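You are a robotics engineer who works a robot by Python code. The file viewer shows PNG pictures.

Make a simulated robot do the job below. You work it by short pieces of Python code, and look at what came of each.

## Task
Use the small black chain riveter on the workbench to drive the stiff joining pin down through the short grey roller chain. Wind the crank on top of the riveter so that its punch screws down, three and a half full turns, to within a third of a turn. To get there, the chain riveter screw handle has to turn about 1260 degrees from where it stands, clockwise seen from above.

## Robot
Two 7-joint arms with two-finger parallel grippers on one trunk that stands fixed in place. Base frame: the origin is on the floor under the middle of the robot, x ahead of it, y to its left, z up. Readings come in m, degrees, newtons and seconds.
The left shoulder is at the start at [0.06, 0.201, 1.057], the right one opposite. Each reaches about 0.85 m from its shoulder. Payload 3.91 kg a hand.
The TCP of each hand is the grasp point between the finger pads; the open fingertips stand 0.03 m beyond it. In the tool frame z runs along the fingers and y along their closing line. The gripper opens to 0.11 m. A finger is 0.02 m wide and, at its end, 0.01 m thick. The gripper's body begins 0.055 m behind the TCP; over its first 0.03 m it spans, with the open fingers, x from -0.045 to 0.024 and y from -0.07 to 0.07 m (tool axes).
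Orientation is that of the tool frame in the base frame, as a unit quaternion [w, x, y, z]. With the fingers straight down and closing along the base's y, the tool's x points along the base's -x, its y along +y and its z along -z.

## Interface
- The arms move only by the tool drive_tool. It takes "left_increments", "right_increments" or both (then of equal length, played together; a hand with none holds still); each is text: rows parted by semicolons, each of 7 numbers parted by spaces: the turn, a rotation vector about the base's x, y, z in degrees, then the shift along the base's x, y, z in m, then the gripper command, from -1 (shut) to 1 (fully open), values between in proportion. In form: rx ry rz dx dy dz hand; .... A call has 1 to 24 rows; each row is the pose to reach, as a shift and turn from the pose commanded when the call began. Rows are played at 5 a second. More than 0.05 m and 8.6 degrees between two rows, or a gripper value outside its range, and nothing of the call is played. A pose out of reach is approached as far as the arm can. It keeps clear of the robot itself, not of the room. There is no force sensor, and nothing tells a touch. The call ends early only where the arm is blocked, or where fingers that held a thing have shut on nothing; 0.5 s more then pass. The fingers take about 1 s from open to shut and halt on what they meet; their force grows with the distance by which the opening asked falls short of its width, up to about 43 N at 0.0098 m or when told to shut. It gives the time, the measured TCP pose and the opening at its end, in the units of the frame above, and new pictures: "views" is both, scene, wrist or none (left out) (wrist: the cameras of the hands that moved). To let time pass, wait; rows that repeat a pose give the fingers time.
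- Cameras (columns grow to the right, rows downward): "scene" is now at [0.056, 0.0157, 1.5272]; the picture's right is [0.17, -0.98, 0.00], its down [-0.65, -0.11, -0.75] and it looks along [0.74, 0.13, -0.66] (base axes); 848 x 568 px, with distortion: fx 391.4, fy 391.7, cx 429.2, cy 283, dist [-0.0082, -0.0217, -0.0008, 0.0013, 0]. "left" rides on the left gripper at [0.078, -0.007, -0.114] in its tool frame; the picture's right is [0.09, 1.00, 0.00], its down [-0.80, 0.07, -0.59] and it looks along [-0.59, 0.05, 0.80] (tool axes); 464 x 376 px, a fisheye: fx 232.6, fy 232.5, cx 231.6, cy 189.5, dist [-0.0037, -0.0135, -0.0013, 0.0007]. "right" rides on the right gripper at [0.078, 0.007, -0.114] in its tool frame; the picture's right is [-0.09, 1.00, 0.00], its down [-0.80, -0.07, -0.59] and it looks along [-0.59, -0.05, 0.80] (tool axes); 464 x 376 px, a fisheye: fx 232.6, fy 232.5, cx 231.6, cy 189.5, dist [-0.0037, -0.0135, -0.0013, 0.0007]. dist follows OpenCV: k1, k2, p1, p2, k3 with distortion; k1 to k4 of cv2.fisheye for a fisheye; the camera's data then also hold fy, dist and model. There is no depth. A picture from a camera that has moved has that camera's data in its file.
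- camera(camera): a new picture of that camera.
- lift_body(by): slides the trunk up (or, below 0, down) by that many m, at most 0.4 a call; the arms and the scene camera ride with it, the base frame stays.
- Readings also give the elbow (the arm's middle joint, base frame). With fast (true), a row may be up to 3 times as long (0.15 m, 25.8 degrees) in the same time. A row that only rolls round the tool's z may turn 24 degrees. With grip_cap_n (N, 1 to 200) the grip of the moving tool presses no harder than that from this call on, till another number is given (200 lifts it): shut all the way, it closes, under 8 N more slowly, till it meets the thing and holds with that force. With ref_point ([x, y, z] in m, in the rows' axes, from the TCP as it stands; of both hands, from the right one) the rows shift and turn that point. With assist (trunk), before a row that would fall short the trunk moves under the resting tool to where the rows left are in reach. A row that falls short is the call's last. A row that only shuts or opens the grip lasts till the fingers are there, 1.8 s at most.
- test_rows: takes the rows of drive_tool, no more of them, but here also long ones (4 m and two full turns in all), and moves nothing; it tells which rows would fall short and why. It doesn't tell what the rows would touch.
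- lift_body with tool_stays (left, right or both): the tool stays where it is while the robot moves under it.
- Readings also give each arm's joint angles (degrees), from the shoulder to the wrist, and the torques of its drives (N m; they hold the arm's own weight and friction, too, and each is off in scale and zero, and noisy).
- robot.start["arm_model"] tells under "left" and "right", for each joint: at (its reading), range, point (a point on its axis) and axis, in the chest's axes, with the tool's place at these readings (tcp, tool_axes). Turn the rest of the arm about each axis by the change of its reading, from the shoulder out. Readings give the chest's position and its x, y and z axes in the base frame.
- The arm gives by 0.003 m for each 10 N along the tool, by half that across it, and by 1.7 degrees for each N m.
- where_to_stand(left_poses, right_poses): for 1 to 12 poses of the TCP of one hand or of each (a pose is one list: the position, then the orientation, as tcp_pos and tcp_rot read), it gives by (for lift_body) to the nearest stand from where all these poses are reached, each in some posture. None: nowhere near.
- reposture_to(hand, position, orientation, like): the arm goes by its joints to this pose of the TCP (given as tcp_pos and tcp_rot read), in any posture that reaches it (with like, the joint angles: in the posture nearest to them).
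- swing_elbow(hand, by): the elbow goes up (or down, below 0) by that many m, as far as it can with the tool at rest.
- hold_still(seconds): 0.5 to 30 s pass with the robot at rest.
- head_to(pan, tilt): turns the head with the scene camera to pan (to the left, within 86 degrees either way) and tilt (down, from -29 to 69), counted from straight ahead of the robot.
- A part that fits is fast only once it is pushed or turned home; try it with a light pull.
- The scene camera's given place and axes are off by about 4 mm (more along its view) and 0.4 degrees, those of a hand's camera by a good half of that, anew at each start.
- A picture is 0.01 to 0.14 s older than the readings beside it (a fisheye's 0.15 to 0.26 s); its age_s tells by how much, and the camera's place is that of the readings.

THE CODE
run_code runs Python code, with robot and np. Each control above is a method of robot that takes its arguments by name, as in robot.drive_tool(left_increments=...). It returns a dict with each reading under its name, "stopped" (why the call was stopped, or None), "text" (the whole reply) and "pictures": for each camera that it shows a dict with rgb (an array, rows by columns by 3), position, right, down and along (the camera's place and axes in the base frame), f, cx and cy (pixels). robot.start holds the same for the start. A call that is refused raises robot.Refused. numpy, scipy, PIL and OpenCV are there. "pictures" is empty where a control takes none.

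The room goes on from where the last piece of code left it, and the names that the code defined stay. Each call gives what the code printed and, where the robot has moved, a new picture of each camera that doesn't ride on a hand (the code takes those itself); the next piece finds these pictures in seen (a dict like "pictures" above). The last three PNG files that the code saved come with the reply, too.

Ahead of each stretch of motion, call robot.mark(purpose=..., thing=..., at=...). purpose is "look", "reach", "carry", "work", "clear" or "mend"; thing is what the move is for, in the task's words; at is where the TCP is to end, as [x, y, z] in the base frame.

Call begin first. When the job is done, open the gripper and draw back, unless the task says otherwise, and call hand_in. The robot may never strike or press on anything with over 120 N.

Request:
begin()

```text
The code runs in /workdir/runs/start0.
clock: 0.0
left_tcp_pos: [0.3039, 0.3268, 1.3089]
left_tcp_rot: [-0.001, 0.0, 1.0, 0.001]
left_opening: 0.1098
left_joint angles: [60.2, -11.9, 51.8, 69.9, -11.5, 113.9, -13.7]
left_joint torques: [-1.24, -5.62, 1.17, -5.71, -0.07, 0.02, 0.1]
left_elbow: [0.024, 0.2601, 1.3853]
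right_tcp_pos: [0.3757, -0.0297, 1.239]
right_tcp_rot: [-0.001, 0.001, 1.0, 0.0]
right_opening: 0.1097
right_joint angles: [-46.6, 20.6, -5.2, 71.5, -13.3, 101.2, 40.4]
right_joint torques: [-3.55, -6.89, 1.75, -6.05, 0.21, -0.01, 0.04]
right_elbow: [0.1408, -0.2303, 1.3836]
trunk travel left (down, up): [-0.501, 0.089]
chest position: [0.0009, 0.0005, 1.0574]
chest axes: [[1.0, 0.0, -0.0011], [0.0, 1.0, -0.0005], [0.0011, 0.0005, 1.0]]
head pan, tilt: [10.0, 41.1]
at 0 s; pictures: scene
```

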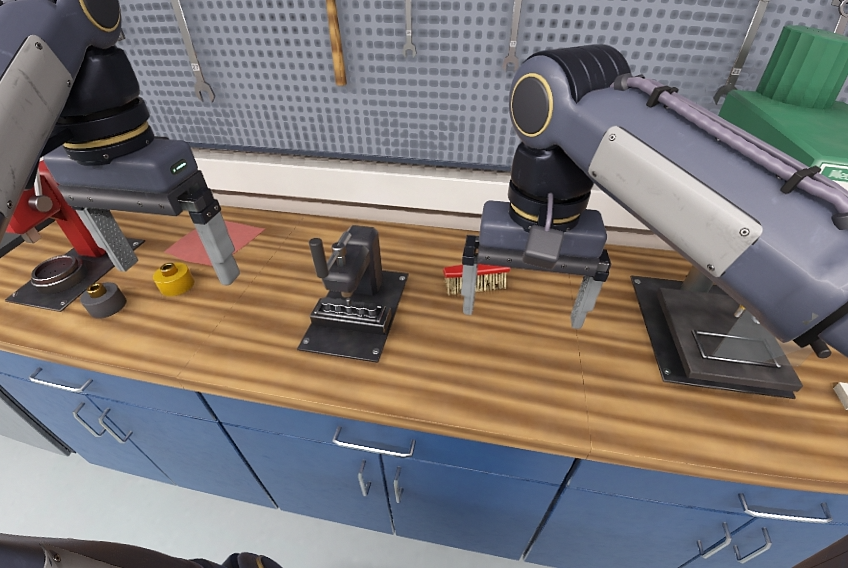

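```python
from PIL import Image
import cv2
print(robot.start.keys())
print(robot.start['arm_model'])
P={}
for c in ['scene','left','right']:
    r=robot.camera(camera=c)
    p=r['pictures'][c]; P[c]=p
    print(c,{k:v for k,v in p.items() if k!='rgb'})
im=Image.fromarray(P['scene']['rgb']).crop((280,205,440,375)).resize((960,1020),Image.BICUBIC); im.save('s.png')
Image.fromarray(P['left']['rgb']).resize((928,752),Image.BICUBIC).save('l.png')
Image.fromarray(P['right']['rgb']).resize((928,752),Image.BICUBIC).save('r.png')
```

```text
dict_keys(['stopped', 'text', 'clock', 'left_tcp_pos', 'left_tcp_rot', 'left_opening', 'left_joint angles', 'left_joint torques', 'left_elbow', 'right_tcp_pos', 'right_tcp_rot', 'right_opening', 'right_joint angles', 'right_joint torques', 'right_elbow', 'trunk travel left (down, up)', 'chest position', 'chest axes', 'head pan, tilt', 'pictures', 'arm_model'])
{'left': {'at': [60.19, -11.87, 51.81, 69.95, -11.52, 113.91, -13.74], 'range': [[-129.0, 129.0], [-84.0, 118.0], [-147.0, 147.0], [2.0, 152.0], [-164.0, 164.0], [-115.0, 115.0], [-172.0, 172.0]], 'point': [[0.059, 0.1457, -0.1508], [0.0589, 0.2009, 0.0004], [0.0484, 0.2178, 0.0998], [0.0239, 0.2574, 0.3318], [0.1126, 0.2791, 0.3724], [0.3009, 0.3251, 0.4585], [0.301, 0.3251, 0.3885]], 'axis': [[-0.001, 0.3424, 0.9396], [-0.8675, 0.4671, -0.1712], [0.1033, -0.1674, -0.9805], [-0.1539, 0.9712, -0.182], [-0.8877, -0.2168, -0.4063], [-0.2374, 0.9714, 0.0004], [-0.0009, -0.0006, 1.0]], 'slides': [False, False, False, False, False, False, False], 'tcp': [0.3011, 0.3252, 0.2535], 'tool_axes': [[-1.0, 0.0001, -0.0009], [0.0001, 1.0, 0.0006], [0.0009, 0.0006, -1.0]]}, 'right': {'at': [-46.57, 20.59, -5.19, 71.51, -13.31, 101.22, 40.41], 'range': [[-129.0, 129.0], [-84.0, 118.0], [-147.0, 147.0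], [2.0, 152.0], [-164.0, 164.0], [-115.0, 115.0], [-172.0, 172.0]], 'point': [[0.059, -0.1467, -0.151], [0.0589, -0.202, 0.0002], [0.0833, -0.2102, 0.0983], [0.1402, -0.2295, 0.3271], [0.2148, -0.1661, 0.3466], [0.3731, -0.0311, 0.3882], [0.3732, -0.0311, 0.3182]], 'axis': [[0.001, 0.3434, -0.9392], [-0.7265, 0.6456, 0.2353], [0.2407, -0.0816, 0.9672], [-0.6653, 0.7116, 0.2256], [0.7465, 0.6359, 0.1958], [-0.6484, 0.7613, -0.0001], [0.001, 0.0007, -1.0]], 'slides': [False, False, False, False, False, False, False], 'tcp': [0.3733, -0.031, 0.1832], 'tool_axes': [[-1.0, -0.0002, -0.001], [-0.0002, 1.0, 0.0007], [0.001, 0.0007, -1.0]]}}
scene {'position': array([0.056 , 0.0157, 1.5272]), 'right': array([ 1.730e-01, -9.849e-01,  3.000e-04]), 'down': array([-0.6479, -0.1141, -0.7532]), 'along': array([ 0.7418,  0.1301, -0.6578]), 'f': 391.4, 'cx': 429.2, 'cy': 283.0, 'fy': 391.7, 'dist': array([-0.0082, -0.0217, -0.0008,  0.0013,  0.    ]), 'model': 'radial', 'age_s': 0.025}
left {'position': array([0.2274, 0.3202, 1.4238]), 'right': array([-0.0893,  0.996 ,  0.0011]), 'down': array([0.8018, 0.0713, 0.5933]), 'along': array([ 0.5908,  0.0539, -0.805 ]), 'f': 232.6, 'cx': 231.6, 'cy': 189.5, 'fy': 232.5, 'dist': array([-0.0037, -0.0135, -0.0013,  0.0007]), 'model': 'fisheye', 'age_s': 0.209}
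right {'position': array([ 0.2983, -0.0227,  1.3518]), 'right': array([8.780e-02, 9.961e-01, 6.000e-04]), 'down': array([ 0.8017, -0.071 ,  0.5935]), 'along': array([ 0.5912, -0.0516, -0.8049]), 'f': 232.6, 'cx': 231.6, 'cy': 189.5, 'fy': 232.5, 'dist': array([-0.0037, -0.0135, -0.0013,  0.0007]), 'model': 'fisheye', 'age_s': 0.216}
at 0 s; pictures: s.png, l.png, r.png
```

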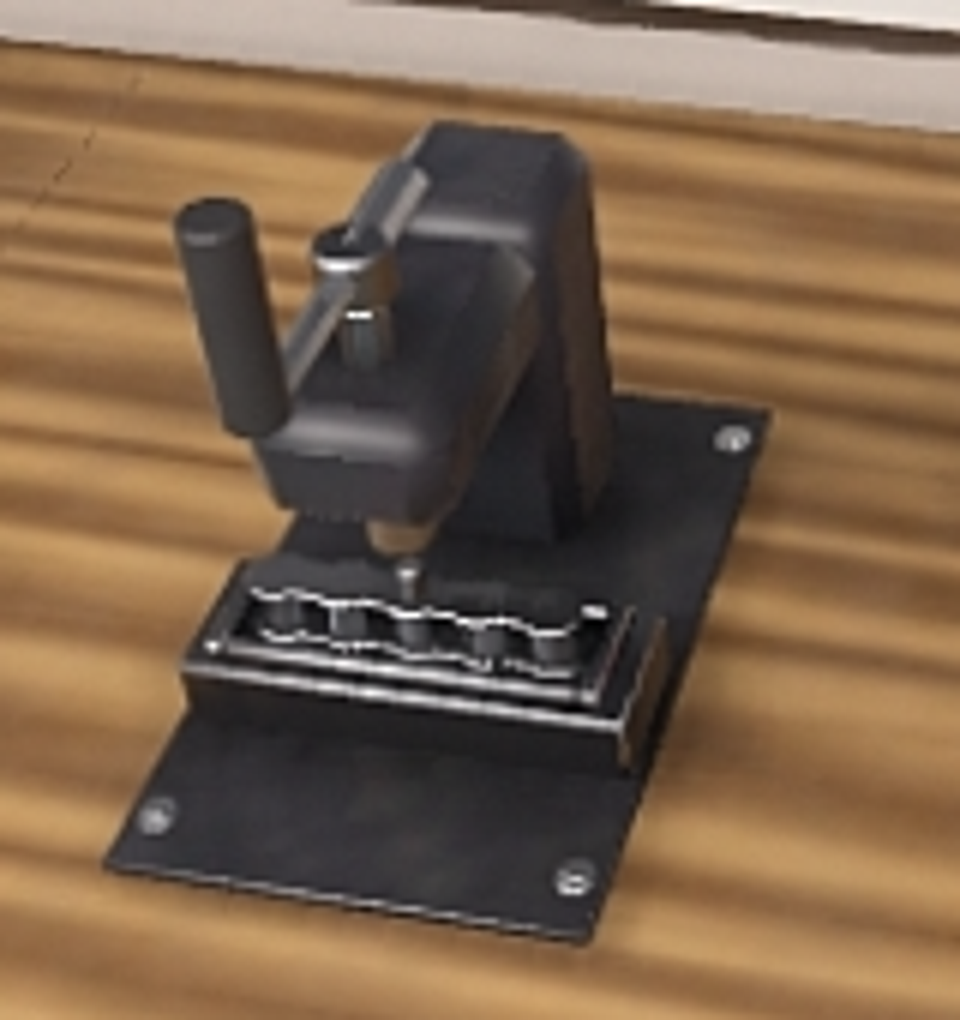

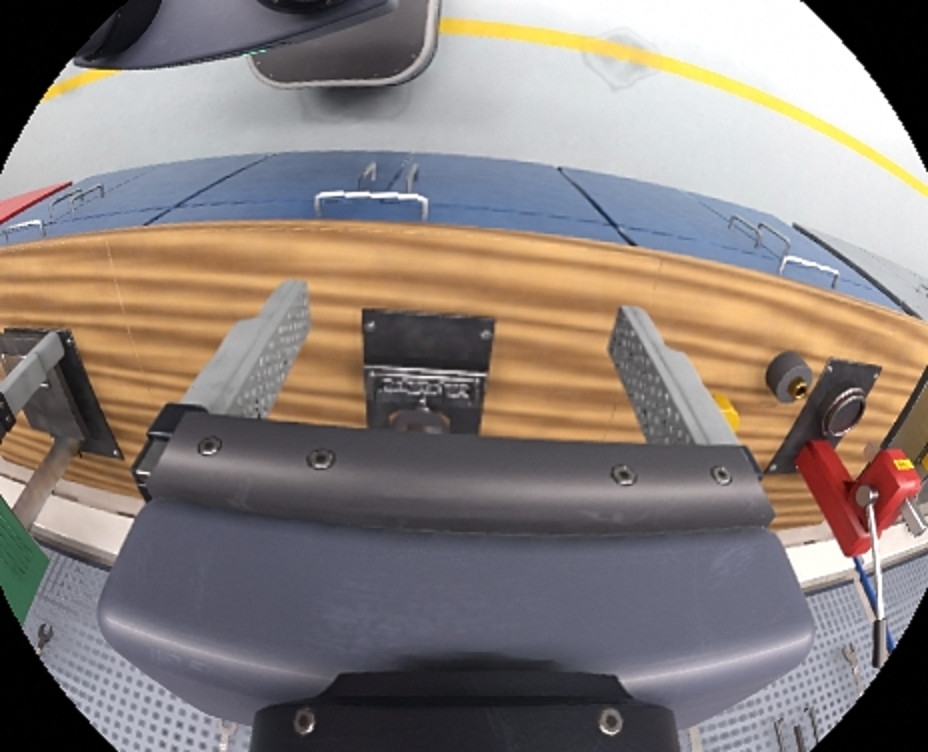

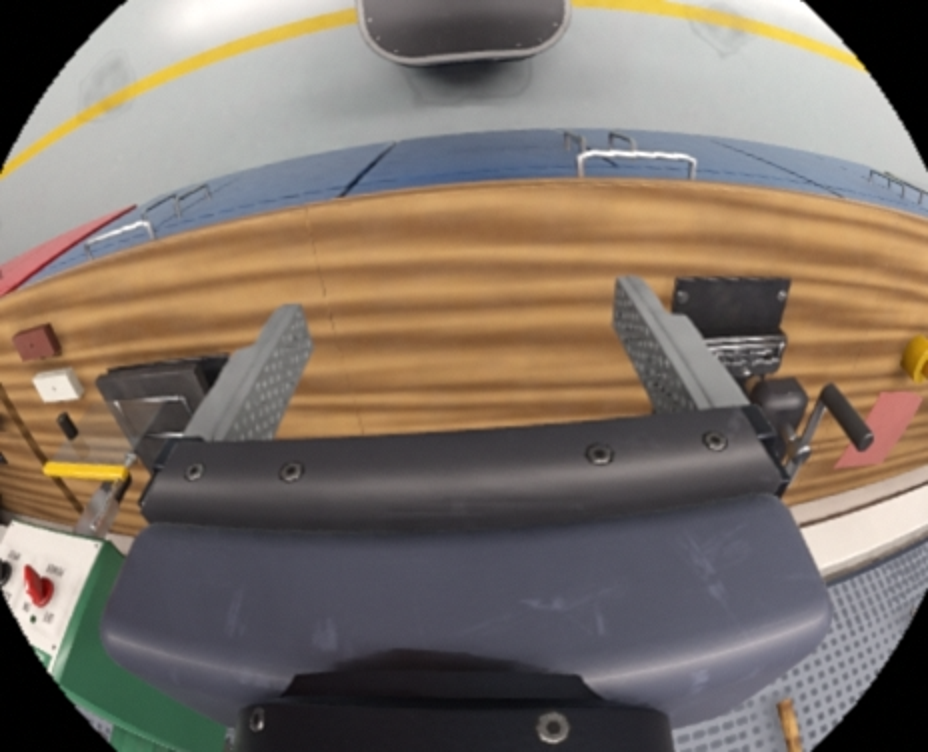

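```python
from PIL import ImageDraw
def crop(p,box,s,name,grid=10,pts=None):
    im=Image.fromarray(p['rgb']).crop(box).resize(((box[2]-box[0])*s,(box[3]-box[1])*s),Image.BICUBIC)
    d=ImageDraw.Draw(im)
    if grid:
        for x in range((box[0]//grid+1)*grid,box[2],grid):
            X=(x-box[0]+.5)*s; d.line([(X,0),(X,8)],fill=(0,255,0)); d.text((X+2,8),str(x),fill=(0,255,0))
        for y in range((box[1]//grid+1)*grid,box[3],grid):
            Y=(y-box[1]+.5)*s; d.line([(0,Y),(8,Y)],fill=(0,255,0)); d.text((10,Y-4),str(y),fill=(0,255,0))
    if pts is not None:
        for u,v in pts:
            X=(u-box[0]+.5)*s;Y=(v-box[1]+.5)*s
            d.ellipse([X-1.5,Y-1.5,X+1.5,Y+1.5],fill=(255,0,0))
    im.save(name)
def ray(p,u,v):
    K=np.array([[p['f'],0,p['cx']],[0,p['fy'],p['cy']],[0,0,1]])
    a=np.array([[[u,v]]],float)
    if p['model']=='fisheye': n=cv2.fisheye.undistortPoints(a,K,np.array(p['dist'],float))[0,0]
    else: n=cv2.undistortPoints(a,K,np.array(p['dist'],float))[0,0]
    d=n[0]*p['right']+n[1]*p['down']+p['along']
    return np.array(p['position']),d/np.linalg.norm(d)
def proj(p,X):
    X=np.atleast_2d(X)-p['position']
    c=np.stack([X@p['right'],X@p['down'],X@p['along']],1)
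    K=np.array([[p['f'],0,p['cx']],[0,p['fy'],p['cy']],[0,0,1]])
    if p['model']=='fisheye': return cv2.fisheye.projectPoints(c[None],np.zeros(3),np.zeros(3),K,np.array(p['dist'],float))[0][0]
    return cv2.projectPoints(c,np.zeros(3),np.zeros(3),K,np.array(p['dist'],float))[0][:,0]
def tri(*rs):
    A=np.zeros((3,3));b=np.zeros(3)
    for o,d in rs:
        M=np.eye(3)-np.outer(d,d);A+=M;b+=M@o
    X=np.linalg.solve(A,b)
    return X,[float(np.linalg.norm(np.cross(X-o,d))) for o,d in rs]
crop(P['scene'],(300,220,390,310),11,'s.png')
crop(P['right'],(330,130,450,250),8,'r.png')
crop(P['left'],(170,145,260,225),11,'l.png')
```

```text
at 0 s; pictures: s.png, r.png, l.png
```

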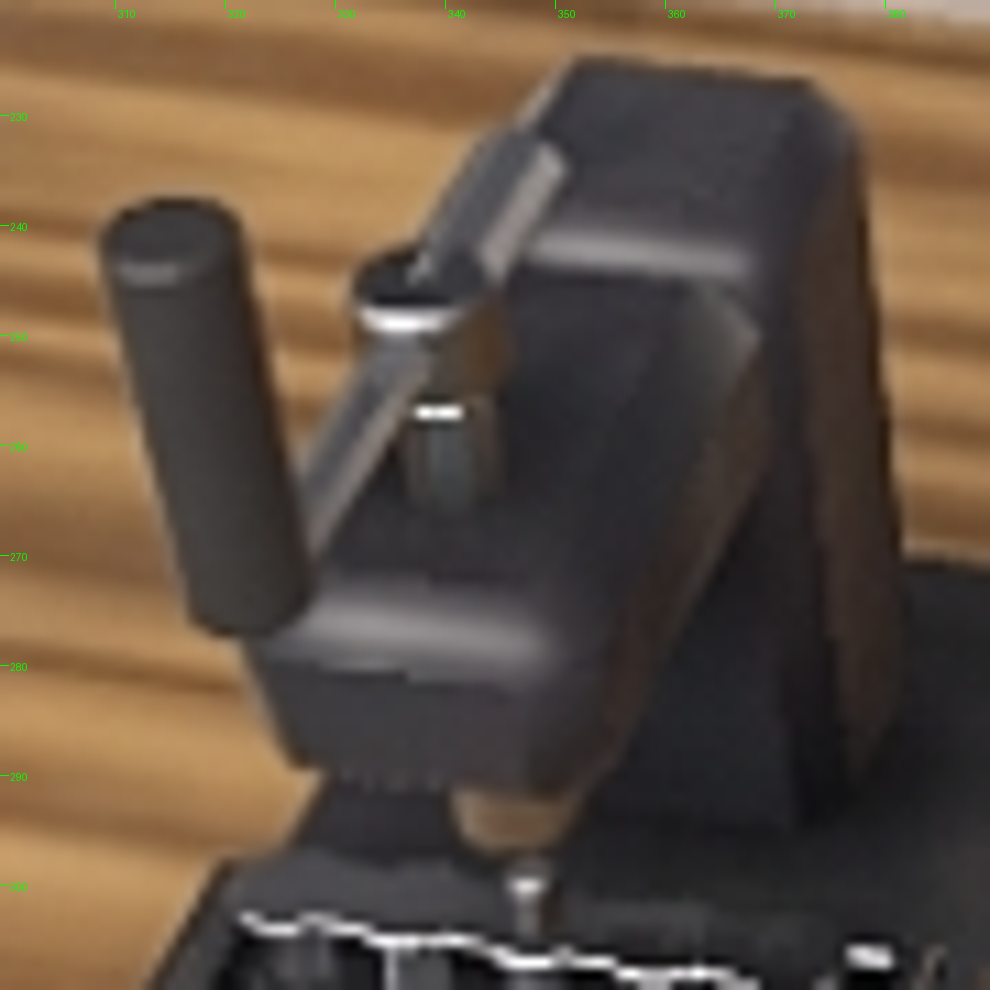

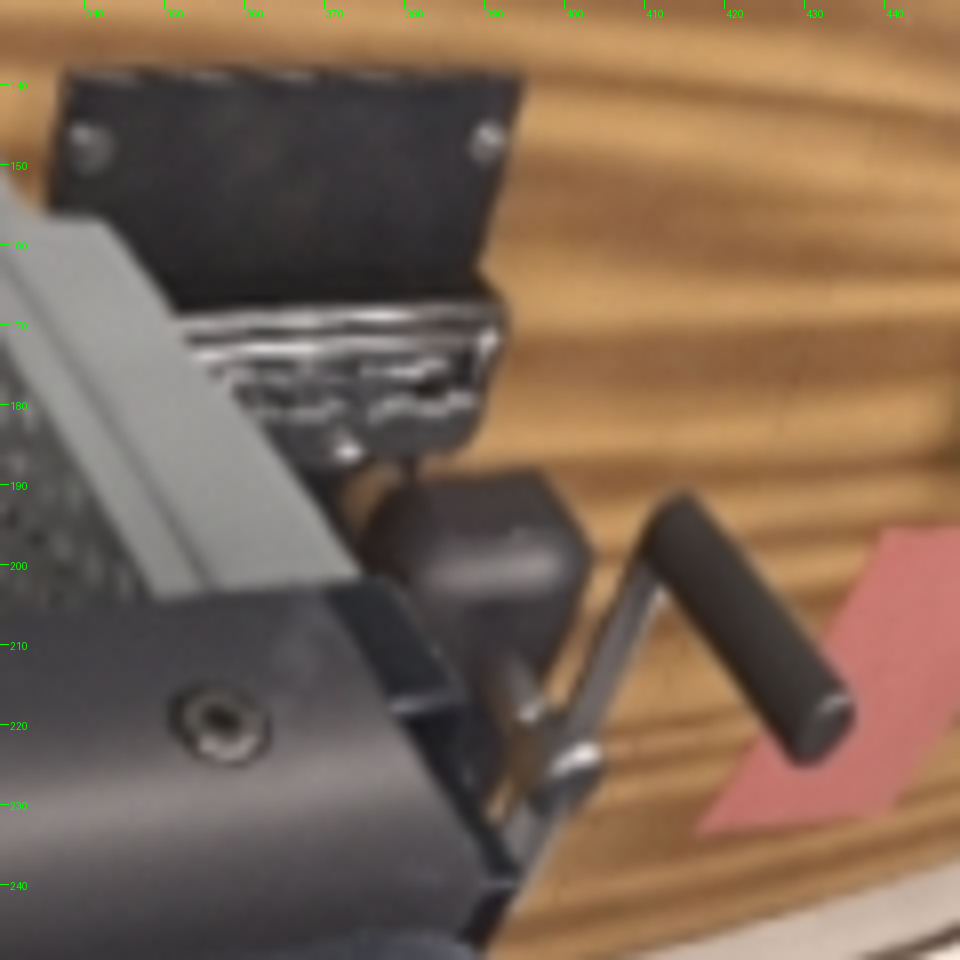

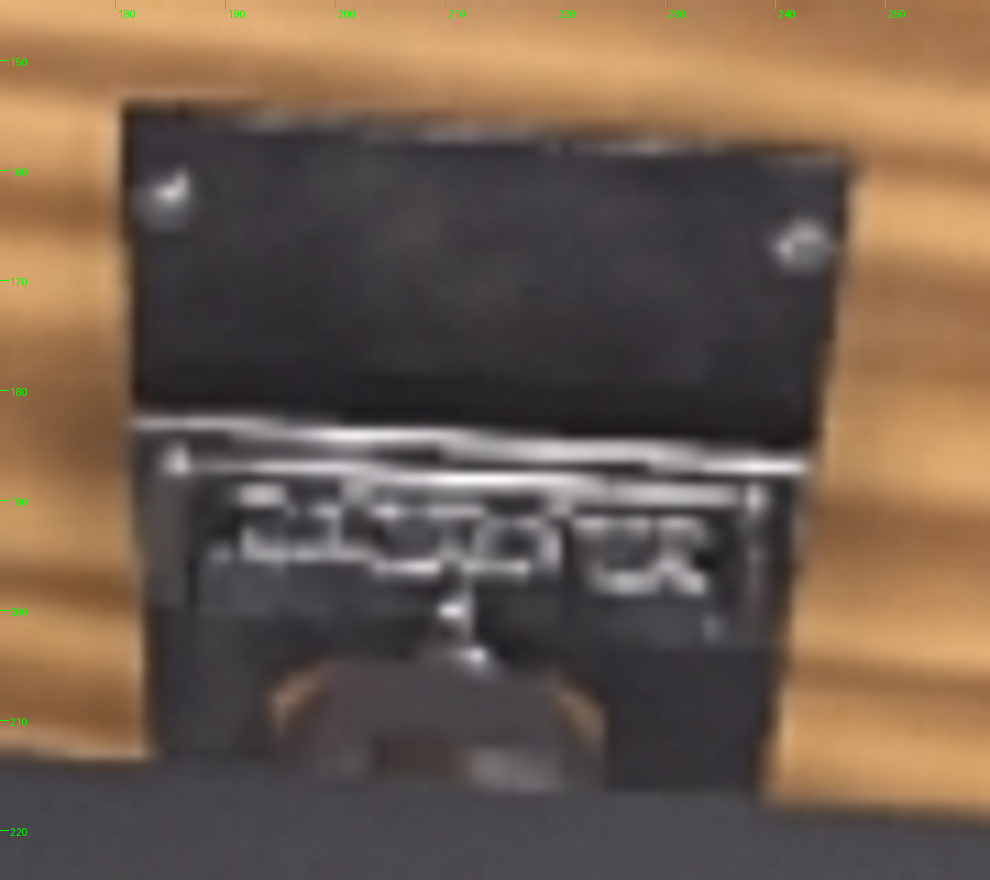

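```python
S,L,R=P['scene'],P['left'],P['right']
def sp(X,Y): return (300+X/11-.5,220+Y/11-.5)
def rp(X,Y): return (330+X/8-.5,130+Y/8-.5)
def lp(X,Y): return (170+X/11-.5,145+Y/11-.5)
def s0(X,Y): return (280+X/6-.5,205+Y/6-.5)
np.set_printoptions(precision=4,suppress=True)
print('knob top',tri(ray(S,*sp(170,238)),ray(R,*rp(825,730))))
print('knob bot',tri(ray(S,*sp(250,595)),ray(R,*rp(672,522))))
print('hub top',tri(ray(S,*sp(418,283)),ray(R,*rp(572,782))))
print('screw R',tri(ray(S,*s0(574,880)),ray(R,*rp(90,147)),ray(L,*lp(166,198))))
print('screw L',tri(ray(S,*s0(157,816)),ray(R,*rp(487,142)),ray(L,*lp(802,246))))
print('corner R',tri(ray(S,*s0(592,935)),ray(R,*rp(64,70)),ray(L,*lp(121,104))))
print('corner L',tri(ray(S,*s0(104,862)),ray(R,*rp(526,70)),ray(L,*lp(855,156))))
print('pin',tri(ray(S,*sp(527,880)),ray(R,*rp(347,452)),ray(L,*lp(455,610))))
```

```text
knob top (array([0.5269, 0.2827, 1.1674]), [0.0018674600777553335, 0.0018674600777551973])
knob bot (array([0.5251, 0.2819, 1.1013]), [0.0024305656428408205, 0.002430565642840976])
hub top (array([0.6014, 0.2819, 1.1064]), [0.002350178213466703, 0.0023501782134666355])
screw R (array([0.5464, 0.2194, 0.8817]), [0.004477687862828968, 0.0032974699614784215, 0.001957832718828934])
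screw L (array([0.5478, 0.376 , 0.881 ]), [0.006018852543386851, 0.004145643214165425, 0.003025878054395999])
corner R (array([0.5221, 0.2075, 0.8812]), [0.006779784093302364, 0.0044955302402617916, 0.003230638604318619])
corner L (array([0.5209, 0.3848, 0.8834]), [0.007693328539640561, 0.004984792947024331, 0.004064859304557417])
pin (array([0.6202, 0.2979, 0.946 ]), [0.006870327766797318, 0.003539742822908897, 0.0035343630094870704])
at 0 s; pictures: none, as the robot has not moved
```

```python
from scipy.optimize import least_squares
from scipy.spatial.transform import Rotation as Rot
def corr(p,e):
    q=dict(p); M=np.stack([p['right'],p['down'],p['along']],1)
    M2=M@Rot.from_rotvec(e[3:]).as_matrix()
    q['position']=p['position']+M@e[:3]; q['right'],q['down'],q['along']=M2.T
    return q
obs=[('scene',S,'kt',sp(170,238),.6),('right',R,'kt',rp(825,730),.7),
('scene',S,'kb',sp(250,595),.8),('right',R,'kb',rp(672,522),1),
('scene',S,'ht',sp(418,283),.6),('right',R,'ht',rp(572,782),1),
('scene',S,'a',s0(574,880),.5),('right',R,'a',rp(90,147),.5),('left',L,'a',lp(166,198),.5),
('scene',S,'b',s0(157,816),.5),('right',R,'b',rp(487,142),.5),('left',L,'b',lp(802,246),.5),
('scene',S,'c',s0(592,935),.8),('right',R,'c',rp(64,70),.8),('left',L,'c',lp(121,104),.8),
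('scene',S,'d',s0(104,862),.8),('right',R,'d',rp(526,70),.8),('left',L,'d',lp(855,156),.8),
('scene',S,'pin',sp(527,885),1),('right',R,'pin',rp(347,452),1),('left',L,'pin',lp(455,610),1)]
def unpack(x):
    E={'scene':x[0:6],'left':x[6:12],'right':x[12:18]}
    ax,ay,kx,ky,zt,zb,zh,zp,z0=x[18:27]
    pts={'kt':[kx,ky,zt],'kb':[kx,ky,zb],'ht':[ax,ay,zh],'pin':[ax,ay,zp]}
    for i,n in enumerate('abcd'): pts[n]=[x[27+2*i],x[28+2*i],z0+(0.001 if i<2 else 0)]
    return E,pts
def res(x):
    E,pts=unpack(x); r=[]
    for c,p,n,uv,s in obs: r+=list((proj(corr(p,E[c]),np.array(pts[n]))[0]-uv)/s)
    for c in E:
        k=1 if c=='scene' else .6
        r+=list(E[c][:3]/(np.array([.003,.003,.005])*k))+list(E[c][3:]/(np.radians(.3)*k))
    return np.array(r)
x0=np.r_[np.zeros(18),.62,.297,.545,.296,1.155,1.09,1.09,.946,.881,.546,.219,.547,.376,.522,.207,.521,.385]
f=least_squares(res,x0,x_scale=.003)
sd=np.sqrt(np.diag(np.linalg.inv(f.jac.T@f.jac)))
print(unpack(f.x)); print(sd[18:27]); print(f.fun)
def quat(tilt,yaw=0):
    r=Rot.from_euler('z',yaw,degrees=True)*Rot.from_euler('y',-tilt,degrees=True)*Rot.from_quat([0,1,0,0])
    q=r.as_quat(); return [q[3],q[0],q[1],q[2]]
for t in [20,30,35,45]:
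    poses=[[0.62+0.078*np.cos(a),0.297+0.078*np.sin(a),1.13]+quat(t) for a in np.linspace(0,2*np.pi,8,endpoint=False)]
    print(t,robot.where_to_stand(left_poses=poses)['text'])
```

```text
({'scene': array([-0.0016,  0.001 , -0.005 , -0.0032, -0.004 , -0.0029]), 'left': array([-0.0007, -0.0003,  0.0002,  0.0005, -0.0012,  0.    ]), 'right': array([ 0.0003,  0.0008,  0.0013, -0.0015,  0.0001,  0.0014])}, {'kt': [np.float64(0.536619435889018), np.float64(0.29504398185689684), np.float64(1.1581048923760424)], 'kb': [np.float64(0.536619435889018), np.float64(0.29504398185689684), np.float64(1.0882829961291451)], 'ht': [np.float64(0.6185575672728224), np.float64(0.297723142339754), np.float64(1.091014805015559)], 'pin': [np.float64(0.6185575672728224), np.float64(0.297723142339754), np.float64(0.9460611395292238)], 'a': [np.float64(0.5452312138063685), np.float64(0.22050856509840197), np.float64(0.8808894709571209)], 'b': [np.float64(0.5460711595765531), np.float64(0.3769285070468874), np.float64(0.8808894709571209)], 'c': [np.float64(0.5216376515102212), np.float64(0.20847118012016957), np.float64(0.8798894709571209)], 'd': [np.float64(0.5214434486179494), np.float64(0.3870802874546545), np.float64(0.8798894709571209)]})
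[0.0053 0.0031 0.0045 0.0036 0.0041 0.005  0.0048 0.0064 0.0059]
[-0.2    -0.2477  0.0188 -0.446   0.3222  0.0704 -0.1174  0.3372 -0.581
  0.0199 -0.2645 -0.0259  0.622  -0.4529  0.2029 -0.3394  0.5181 -0.3689
 -0.01   -0.3477  0.3344  0.0658 -0.2919 -0.4049 -0.229   0.856   0.0265
  0.6535 -0.1647  0.3505 -0.4     0.7642 -0.2398  0.7296 -0.196   0.2545
  0.2057  0.1658 -0.3278 -0.0817 -0.5408  0.5519 -0.5231  0.3339 -1.0094
 -0.6056 -0.7678 -0.5449 -0.381  -0.1523  0.0764  0.1679 -0.395   0.0082
  0.1934  0.4256  0.4413 -0.4869  0.0344  0.4397]
20 by: None
30 by: 0.0
35 by: 0.0
45 by: 0.0
at 0 s; pictures: scene
```

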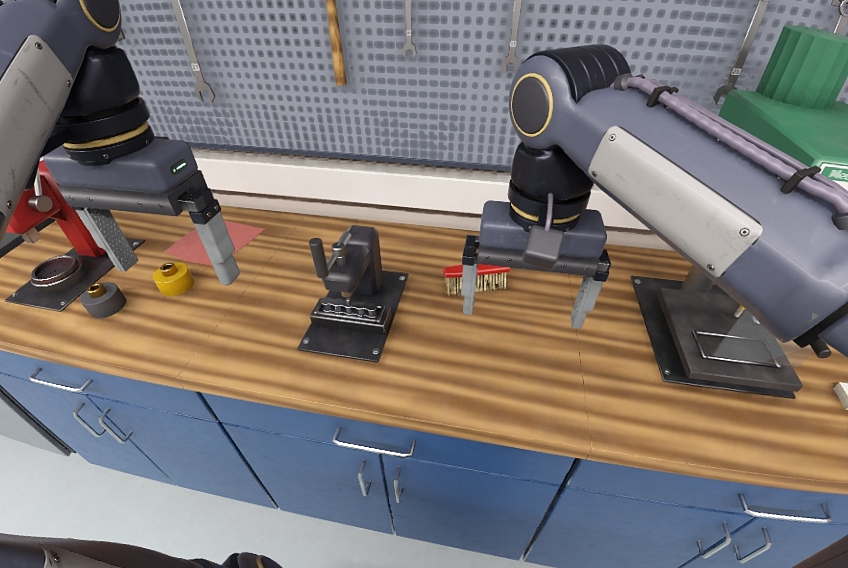

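```python
def fmt(rows): return '; '.join(' '.join(f'{v:.5f}' for v in r) for r in rows)
TILT=40
zt=np.array([np.sin(np.radians(TILT)),0,-np.cos(np.radians(TILT))])
p0=np.array(robot.start['left_tcp_pos'])
grasp=np.array([0.5366,0.295,1.135]); pre=grasp-0.07*zt
rows=[[0,-TILT,0,*(pre-p0),0.2],[0,-TILT,0,*(grasp-p0),0.2]]
for a in np.linspace(0,2*np.pi,19)[1:]:
    rows.append([0,-TILT,0,*(np.array([.6186-.082*np.cos(a),.2977+.082*np.sin(a),1.13])-p0),0.2])
print(robot.test_rows(left_increments=fmt(rows))['text'])
```

```text
every row is in reach
at 0 s; pictures: scene
```

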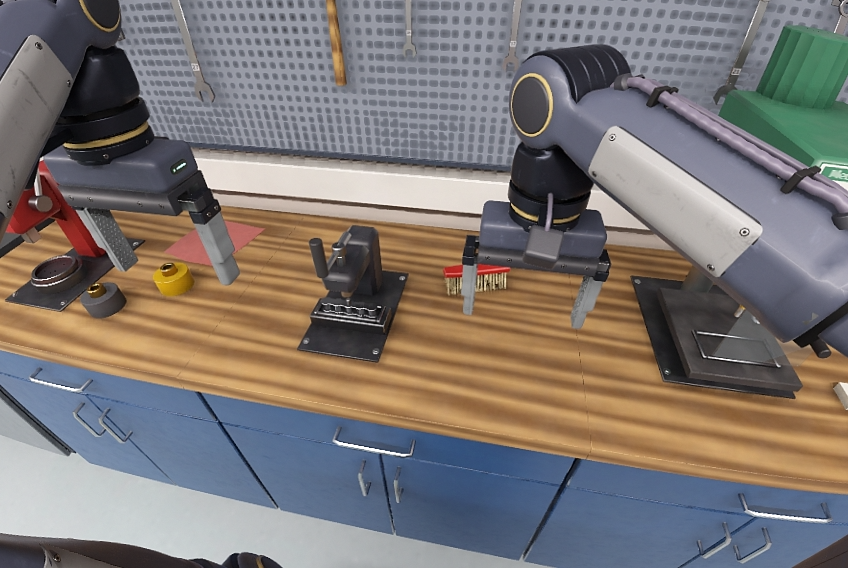

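```python
def ease(n):
    t=np.arange(1,n+1)/n
    return t*t*(3-2*t)
robot.mark(purpose='reach',thing='chain riveter screw handle',at=[float(v) for v in pre])
rows=[[0,-TILT*s,0,*((pre-p0)*s),1-0.8*s] for s in ease(11)]
r=robot.drive_tool(left_increments=fmt(rows))
print(r['text']); cmd=pre.copy()
def snap(): return {c:robot.camera(camera=c)['pictures'][c] for c in ['scene','left','right']}
P1=snap()
crop(P1['left'],(0,0,464,376),2,'l.png',grid=50)
crop(P1['right'],(330,130,464,264),7,'r.png')
crop(P1['scene'],(230,150,400,320),6,'s.png')
```

```text
clock: 3.4
left_tcp_pos: [0.4887, 0.2941, 1.1888]
left_tcp_rot: [0.341, -0.001, 0.94, -0.001]
left_opening: 0.0667
left_joint angles: [59.5, -4.5, 58.3, 98.3, -16.8, 44.0, 0.9]
left_joint torques: [-2.3, -6.81, 2.32, -6.74, -0.17, -0.64, 0.05]
left_elbow: [0.0445, 0.2933, 1.3798]
right_tcp_pos: [0.3756, -0.0298, 1.2393]
right_tcp_rot: [-0.001, 0.001, 1.0, -0.001]
right_opening: 0.1097
right_joint angles: [-46.6, 20.6, -5.2, 71.4, -13.3, 101.4, 40.4]
right_joint torques: [-3.47, -6.93, 1.74, -6.03, 0.18, 0.0, 0.02]
right_elbow: [0.1408, -0.2303, 1.3836]
left joints allow a turn about the tool's z of: [170.0, -230.0]
trunk travel left (down, up): [-0.501, 0.089]
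chest position: [0.001, 0.0004, 1.0571]
chest axes: [[1.0, 0.0, -0.0012], [0.0, 1.0, -0.0005], [0.0012, 0.0005, 1.0]]
head pan, tilt: [10.0, 41.1]
at 3 s; pictures: scene, l.png, r.png, s.png
```

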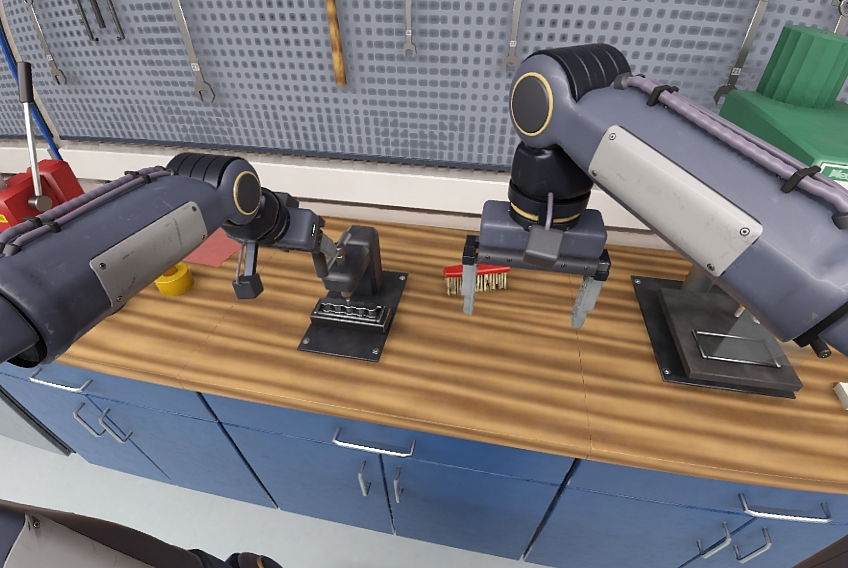

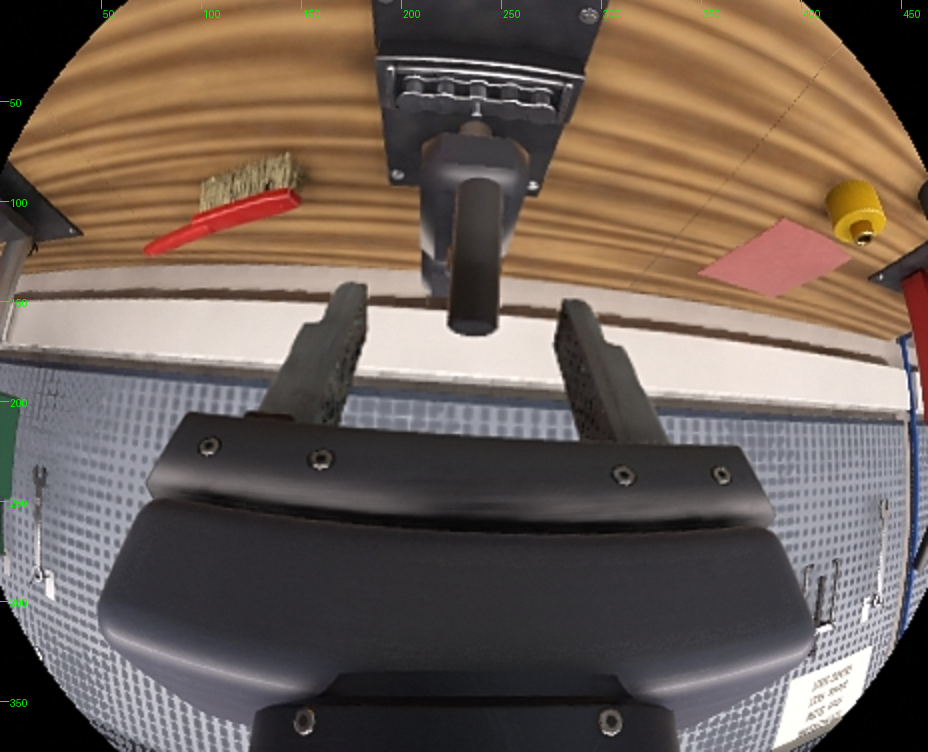

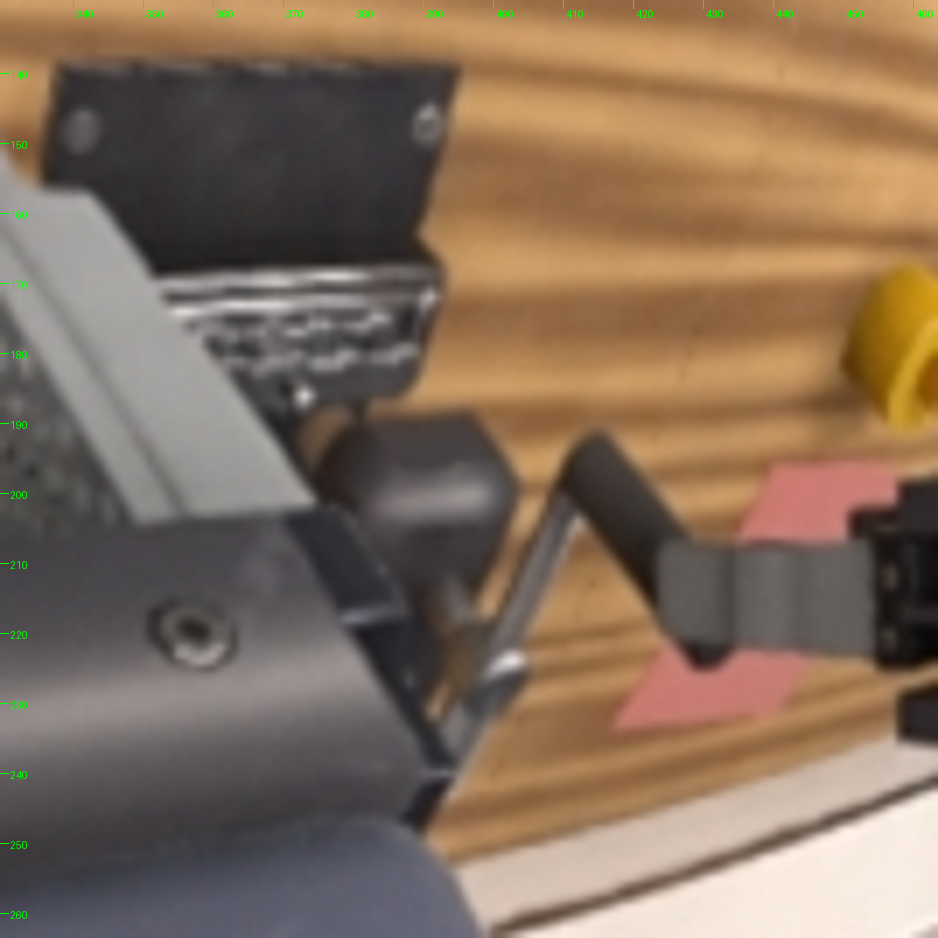

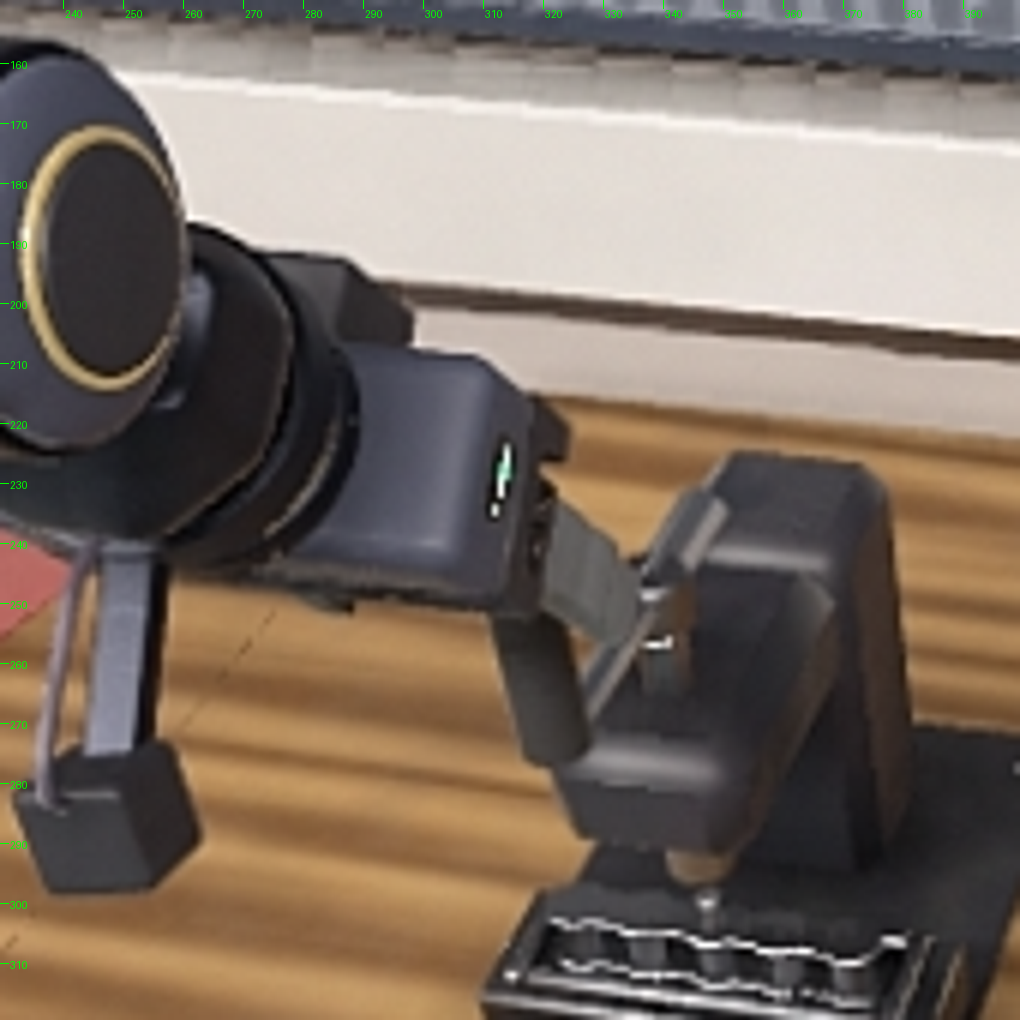

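```python
crop(P1['left'],(180,0,310,110),8,'l.png')
crop(P1['left'],(160,80,310,200),7,'l2.png')
def fk(r,hand='left'):
    m=robot.start['arm_model'][hand]; q=np.array(r[hand+'_joint angles'])-m['at']
    p=np.array(m['tcp']); A=np.array(m['tool_axes'])
    for i in range(6,-1,-1):
        Rm=Rot.from_rotvec(np.radians(q[i])*np.array(m['axis'][i])); o=np.array(m['point'][i])
        p=Rm.apply(p-o)+o; A=Rm.apply(A)
    return np.array(r['chest position'])+p@np.array(r['chest axes'])
print(fk(robot.start),fk(r))
print({k:v for k,v in P1['left'].items() if k!='rgb'})
print(robot.camera(camera='left')['text'])
```

```text
[0.3023 0.3258 1.3107] [0.488  0.2929 1.1909]
{'position': array([0.3566, 0.2889, 1.2281]), 'right': array([-0.0702,  0.9958, -0.0581]), 'down': array([0.2357, 0.0732, 0.969 ]), 'along': array([ 0.9693,  0.0543, -0.2399]), 'f': 232.6, 'cx': 231.6, 'cy': 189.5, 'fy': 232.5, 'dist': array([-0.0037, -0.0135, -0.0013,  0.0007]), 'model': 'fisheye', 'age_s': 0.189}
taken
at 3 s; pictures: l.png, l2.png
```

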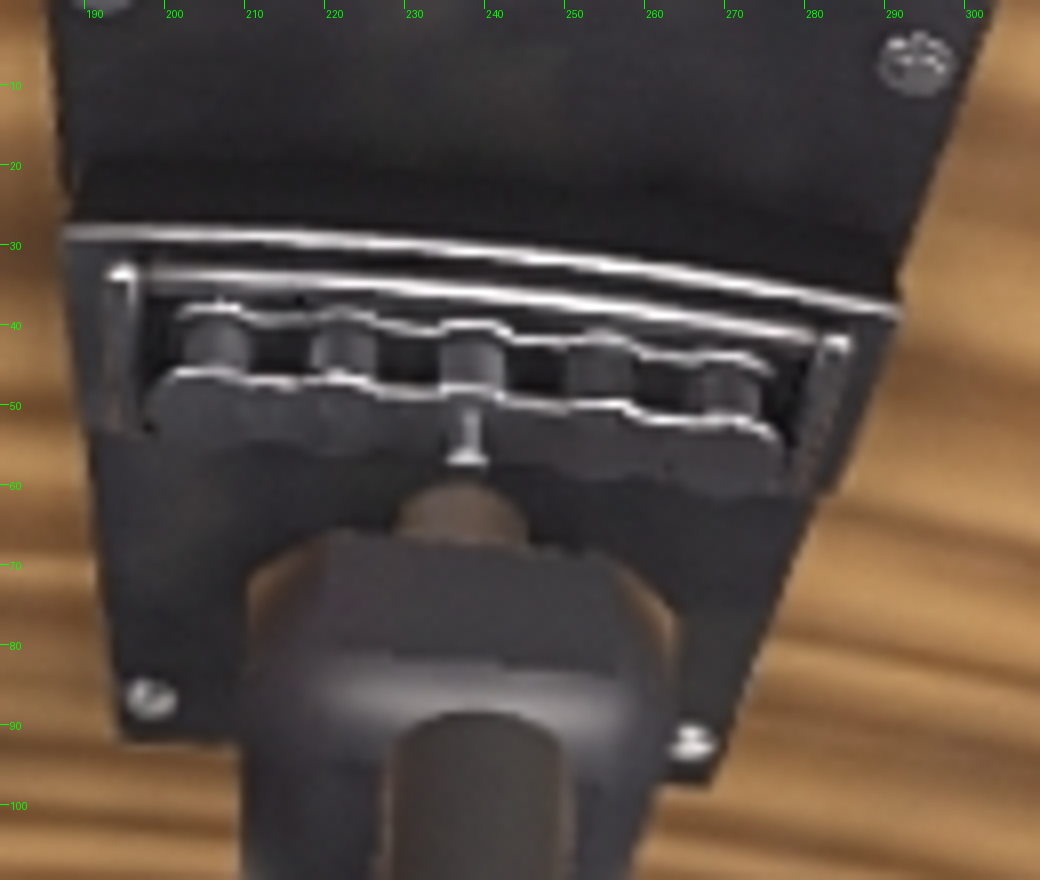

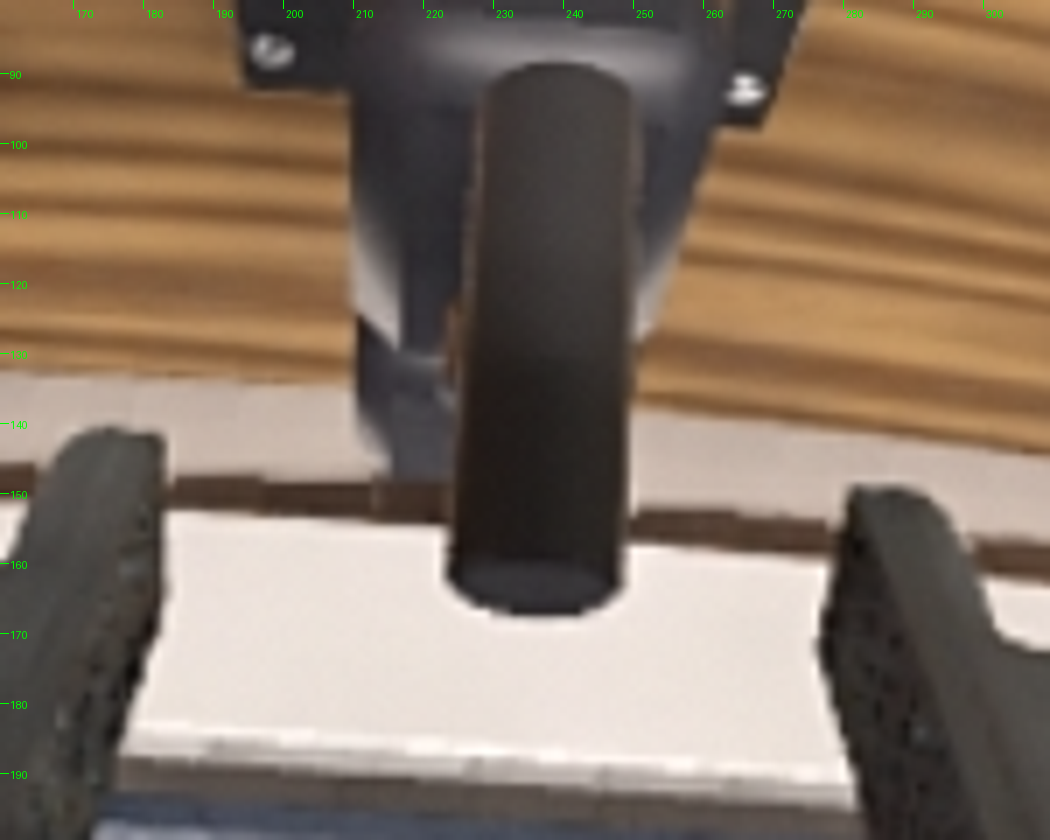

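```python
L1=P1['left']
def a1(X,Y): return (180+X/8-.5,Y/8-.5)
def a2(X,Y): return (160+X/7-.5,80+Y/7-.5)
obs1=obs+[('left',L1,'kt',a2(535,588),.4),('left',L1,'kb',a2(558,108),1.0),('left',L1,'pin',a1(467,465),.7),
('left',L1,'b',a1(916,66),.5),('left',L1,'e',a1(151,699),.5),('scene',S,'e',s0(733,437),.5)]
def unpack(x):
    E={'scene':x[0:6],'left':x[6:12],'right':x[12:18]}
    ax,ay,kx,ky,zt_,zb,zh,zp,z0=x[18:27]
    pts={'kt':[kx,ky,zt_],'kb':[kx,ky,zb],'ht':[ax,ay,zh],'pin':[ax,ay,zp]}
    for i,n in enumerate('abcde'): pts[n]=[x[27+2*i],x[28+2*i],z0+(0.001 if n in 'abe' else 0)]
    return E,{k:np.array(v) for k,v in pts.items()}
def res(x):
    E,pts=unpack(x); r=[]
    for c,p,n,uv,s in obs1:
        e=E[c].copy()
        if p is L1: e=e+x[37:43]
        if p is L: e=e+x[43:49]
        r+=list((proj(corr(p,e),pts[n])[0]-uv)/s)
    for c in E:
        k=1 if c=='scene' else .6
        r+=list(E[c][:3]/(np.array([.003,.003,.005])*k))+list(E[c][3:]/(np.radians(.3)*k))
    for j in (37,43): r+=list(x[j:j+3]/.001)+list(x[j+3:j+6]/np.radians(.1))
    return np.array(r)
f1=least_squares(res,np.r_[f.x,.79,.22,np.zeros(12)],x_scale=.003)
sd=np.sqrt(np.diag(np.linalg.inv(f1.jac.T@f1.jac)))
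E,pts=unpack(f1.x); print(E); print(pts); print(sd[18:27]); print(f1.fun)
d=pts['kt']-pts['ht']; print('R',np.hypot(*d[:2]),np.degrees(np.arctan2(d[1],d[0])))
o,d1=ray(L1,*a2(446,580));o,d2=ray(L1,*a2(625,588)); print('diam',np.arccos(d1@d2)*np.linalg.norm(pts['kt']-o))
q=r['left_tcp_rot']; Rt=Rot.from_quat([*q[1:],q[0]]); t=np.array(r['left_tcp_pos']); h=r['left_opening']/2
fp=np.array([t+Rt.apply([x,y,z]) for x,z in [(.01,.025),(.005,.03),(-.005,.03),(-.01,.025),(.01,0),(-.01,0)] for y in (-h,h)])
crop(L1,(160,80,310,200),7,'l2.png',pts=list(proj(corr(L1,E['left']),np.r_[fp,[pts['kt'],pts['kb'],pts['ht']]])))
fo=np.array([t+Rt.apply([x,y,z]) for x,z in [(.01,.03),(-.01,.03),(.01,0),(-.01,0)] for y in (-h,-h-.01)])
crop(P1['right'],(384,170,464,250),11,'r.png',pts=list(proj(corr(P1['right'],E['right']),np.r_[fo,[pts['kt'],pts['kb'],pts['ht']]])))
crop(P1['scene'],(300,220,390,310),11,'s.png',pts=list(proj(corr(P1['scene'],E['scene']),np.r_[fo,[pts['kt'],pts['kb'],pts['ht']]])))
```

```text
{'scene': array([-0.0034,  0.0002, -0.0076, -0.0023, -0.0034, -0.0041]), 'left': array([-0.0018, -0.0013, -0.0004, -0.0003, -0.0004,  0.0003]), 'right': array([ 0.0009,  0.0011, -0.0004, -0.0009,  0.0019,  0.002 ])}
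{'kt': array([0.5382, 0.2988, 1.1587]), 'kb': array([0.5382, 0.2988, 1.0876]), 'ht': array([0.6164, 0.2983, 1.0942]), 'pin': array([0.6164, 0.2983, 0.9507]), 'a': array([0.5422, 0.2206, 0.8862]), 'b': array([0.5428, 0.376 , 0.8862]), 'c': array([0.5188, 0.2086, 0.8852]), 'd': array([0.5184, 0.3861, 0.8852]), 'e': array([0.7822, 0.2207, 0.8862])}
[0.004  0.0024 0.0028 0.002  0.0021 0.0028 0.0033 0.0045 0.0046]
[-0.9331 -0.5686 -0.1628 -0.026  -0.1603  0.3323 -0.4425  0.4165 -0.3492
  0.0643 -0.0686  0.0404  0.6807 -0.5096  0.3904 -0.4838  0.3797 -0.2532
  0.2922 -0.3676  0.4572 -0.2261 -0.1262 -0.4056 -0.2029  0.7903  0.147
  0.5487 -0.2698  0.4006 -0.2119  0.6831 -0.1545  0.5634 -0.0461  0.2594
  0.155  -0.1596 -0.0888  0.2099 -0.16    1.0632 -0.3562 -0.2253  0.3057
  0.1921 -0.0896 -0.5756  0.0319  0.1199  0.293   0.2554  0.2957  0.4008
 -1.1317  0.0558 -1.5251 -0.4349 -0.6507 -0.7852 -0.9972 -0.7177 -0.1339
 -0.0886 -0.1208  0.0869  0.4994  0.6256 -0.1358 -0.2857  0.6103  0.6213
 -0.5292 -0.621  -0.0462  0.1818 -0.0479  0.0917 -0.0248  0.2223  0.0015
 -0.2311 -0.0192 -0.0434]
R 0.07824481019841441 179.6691372834096
diam 0.021375979501068194
at 3 s; pictures: l2.png, r.png, s.png
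```

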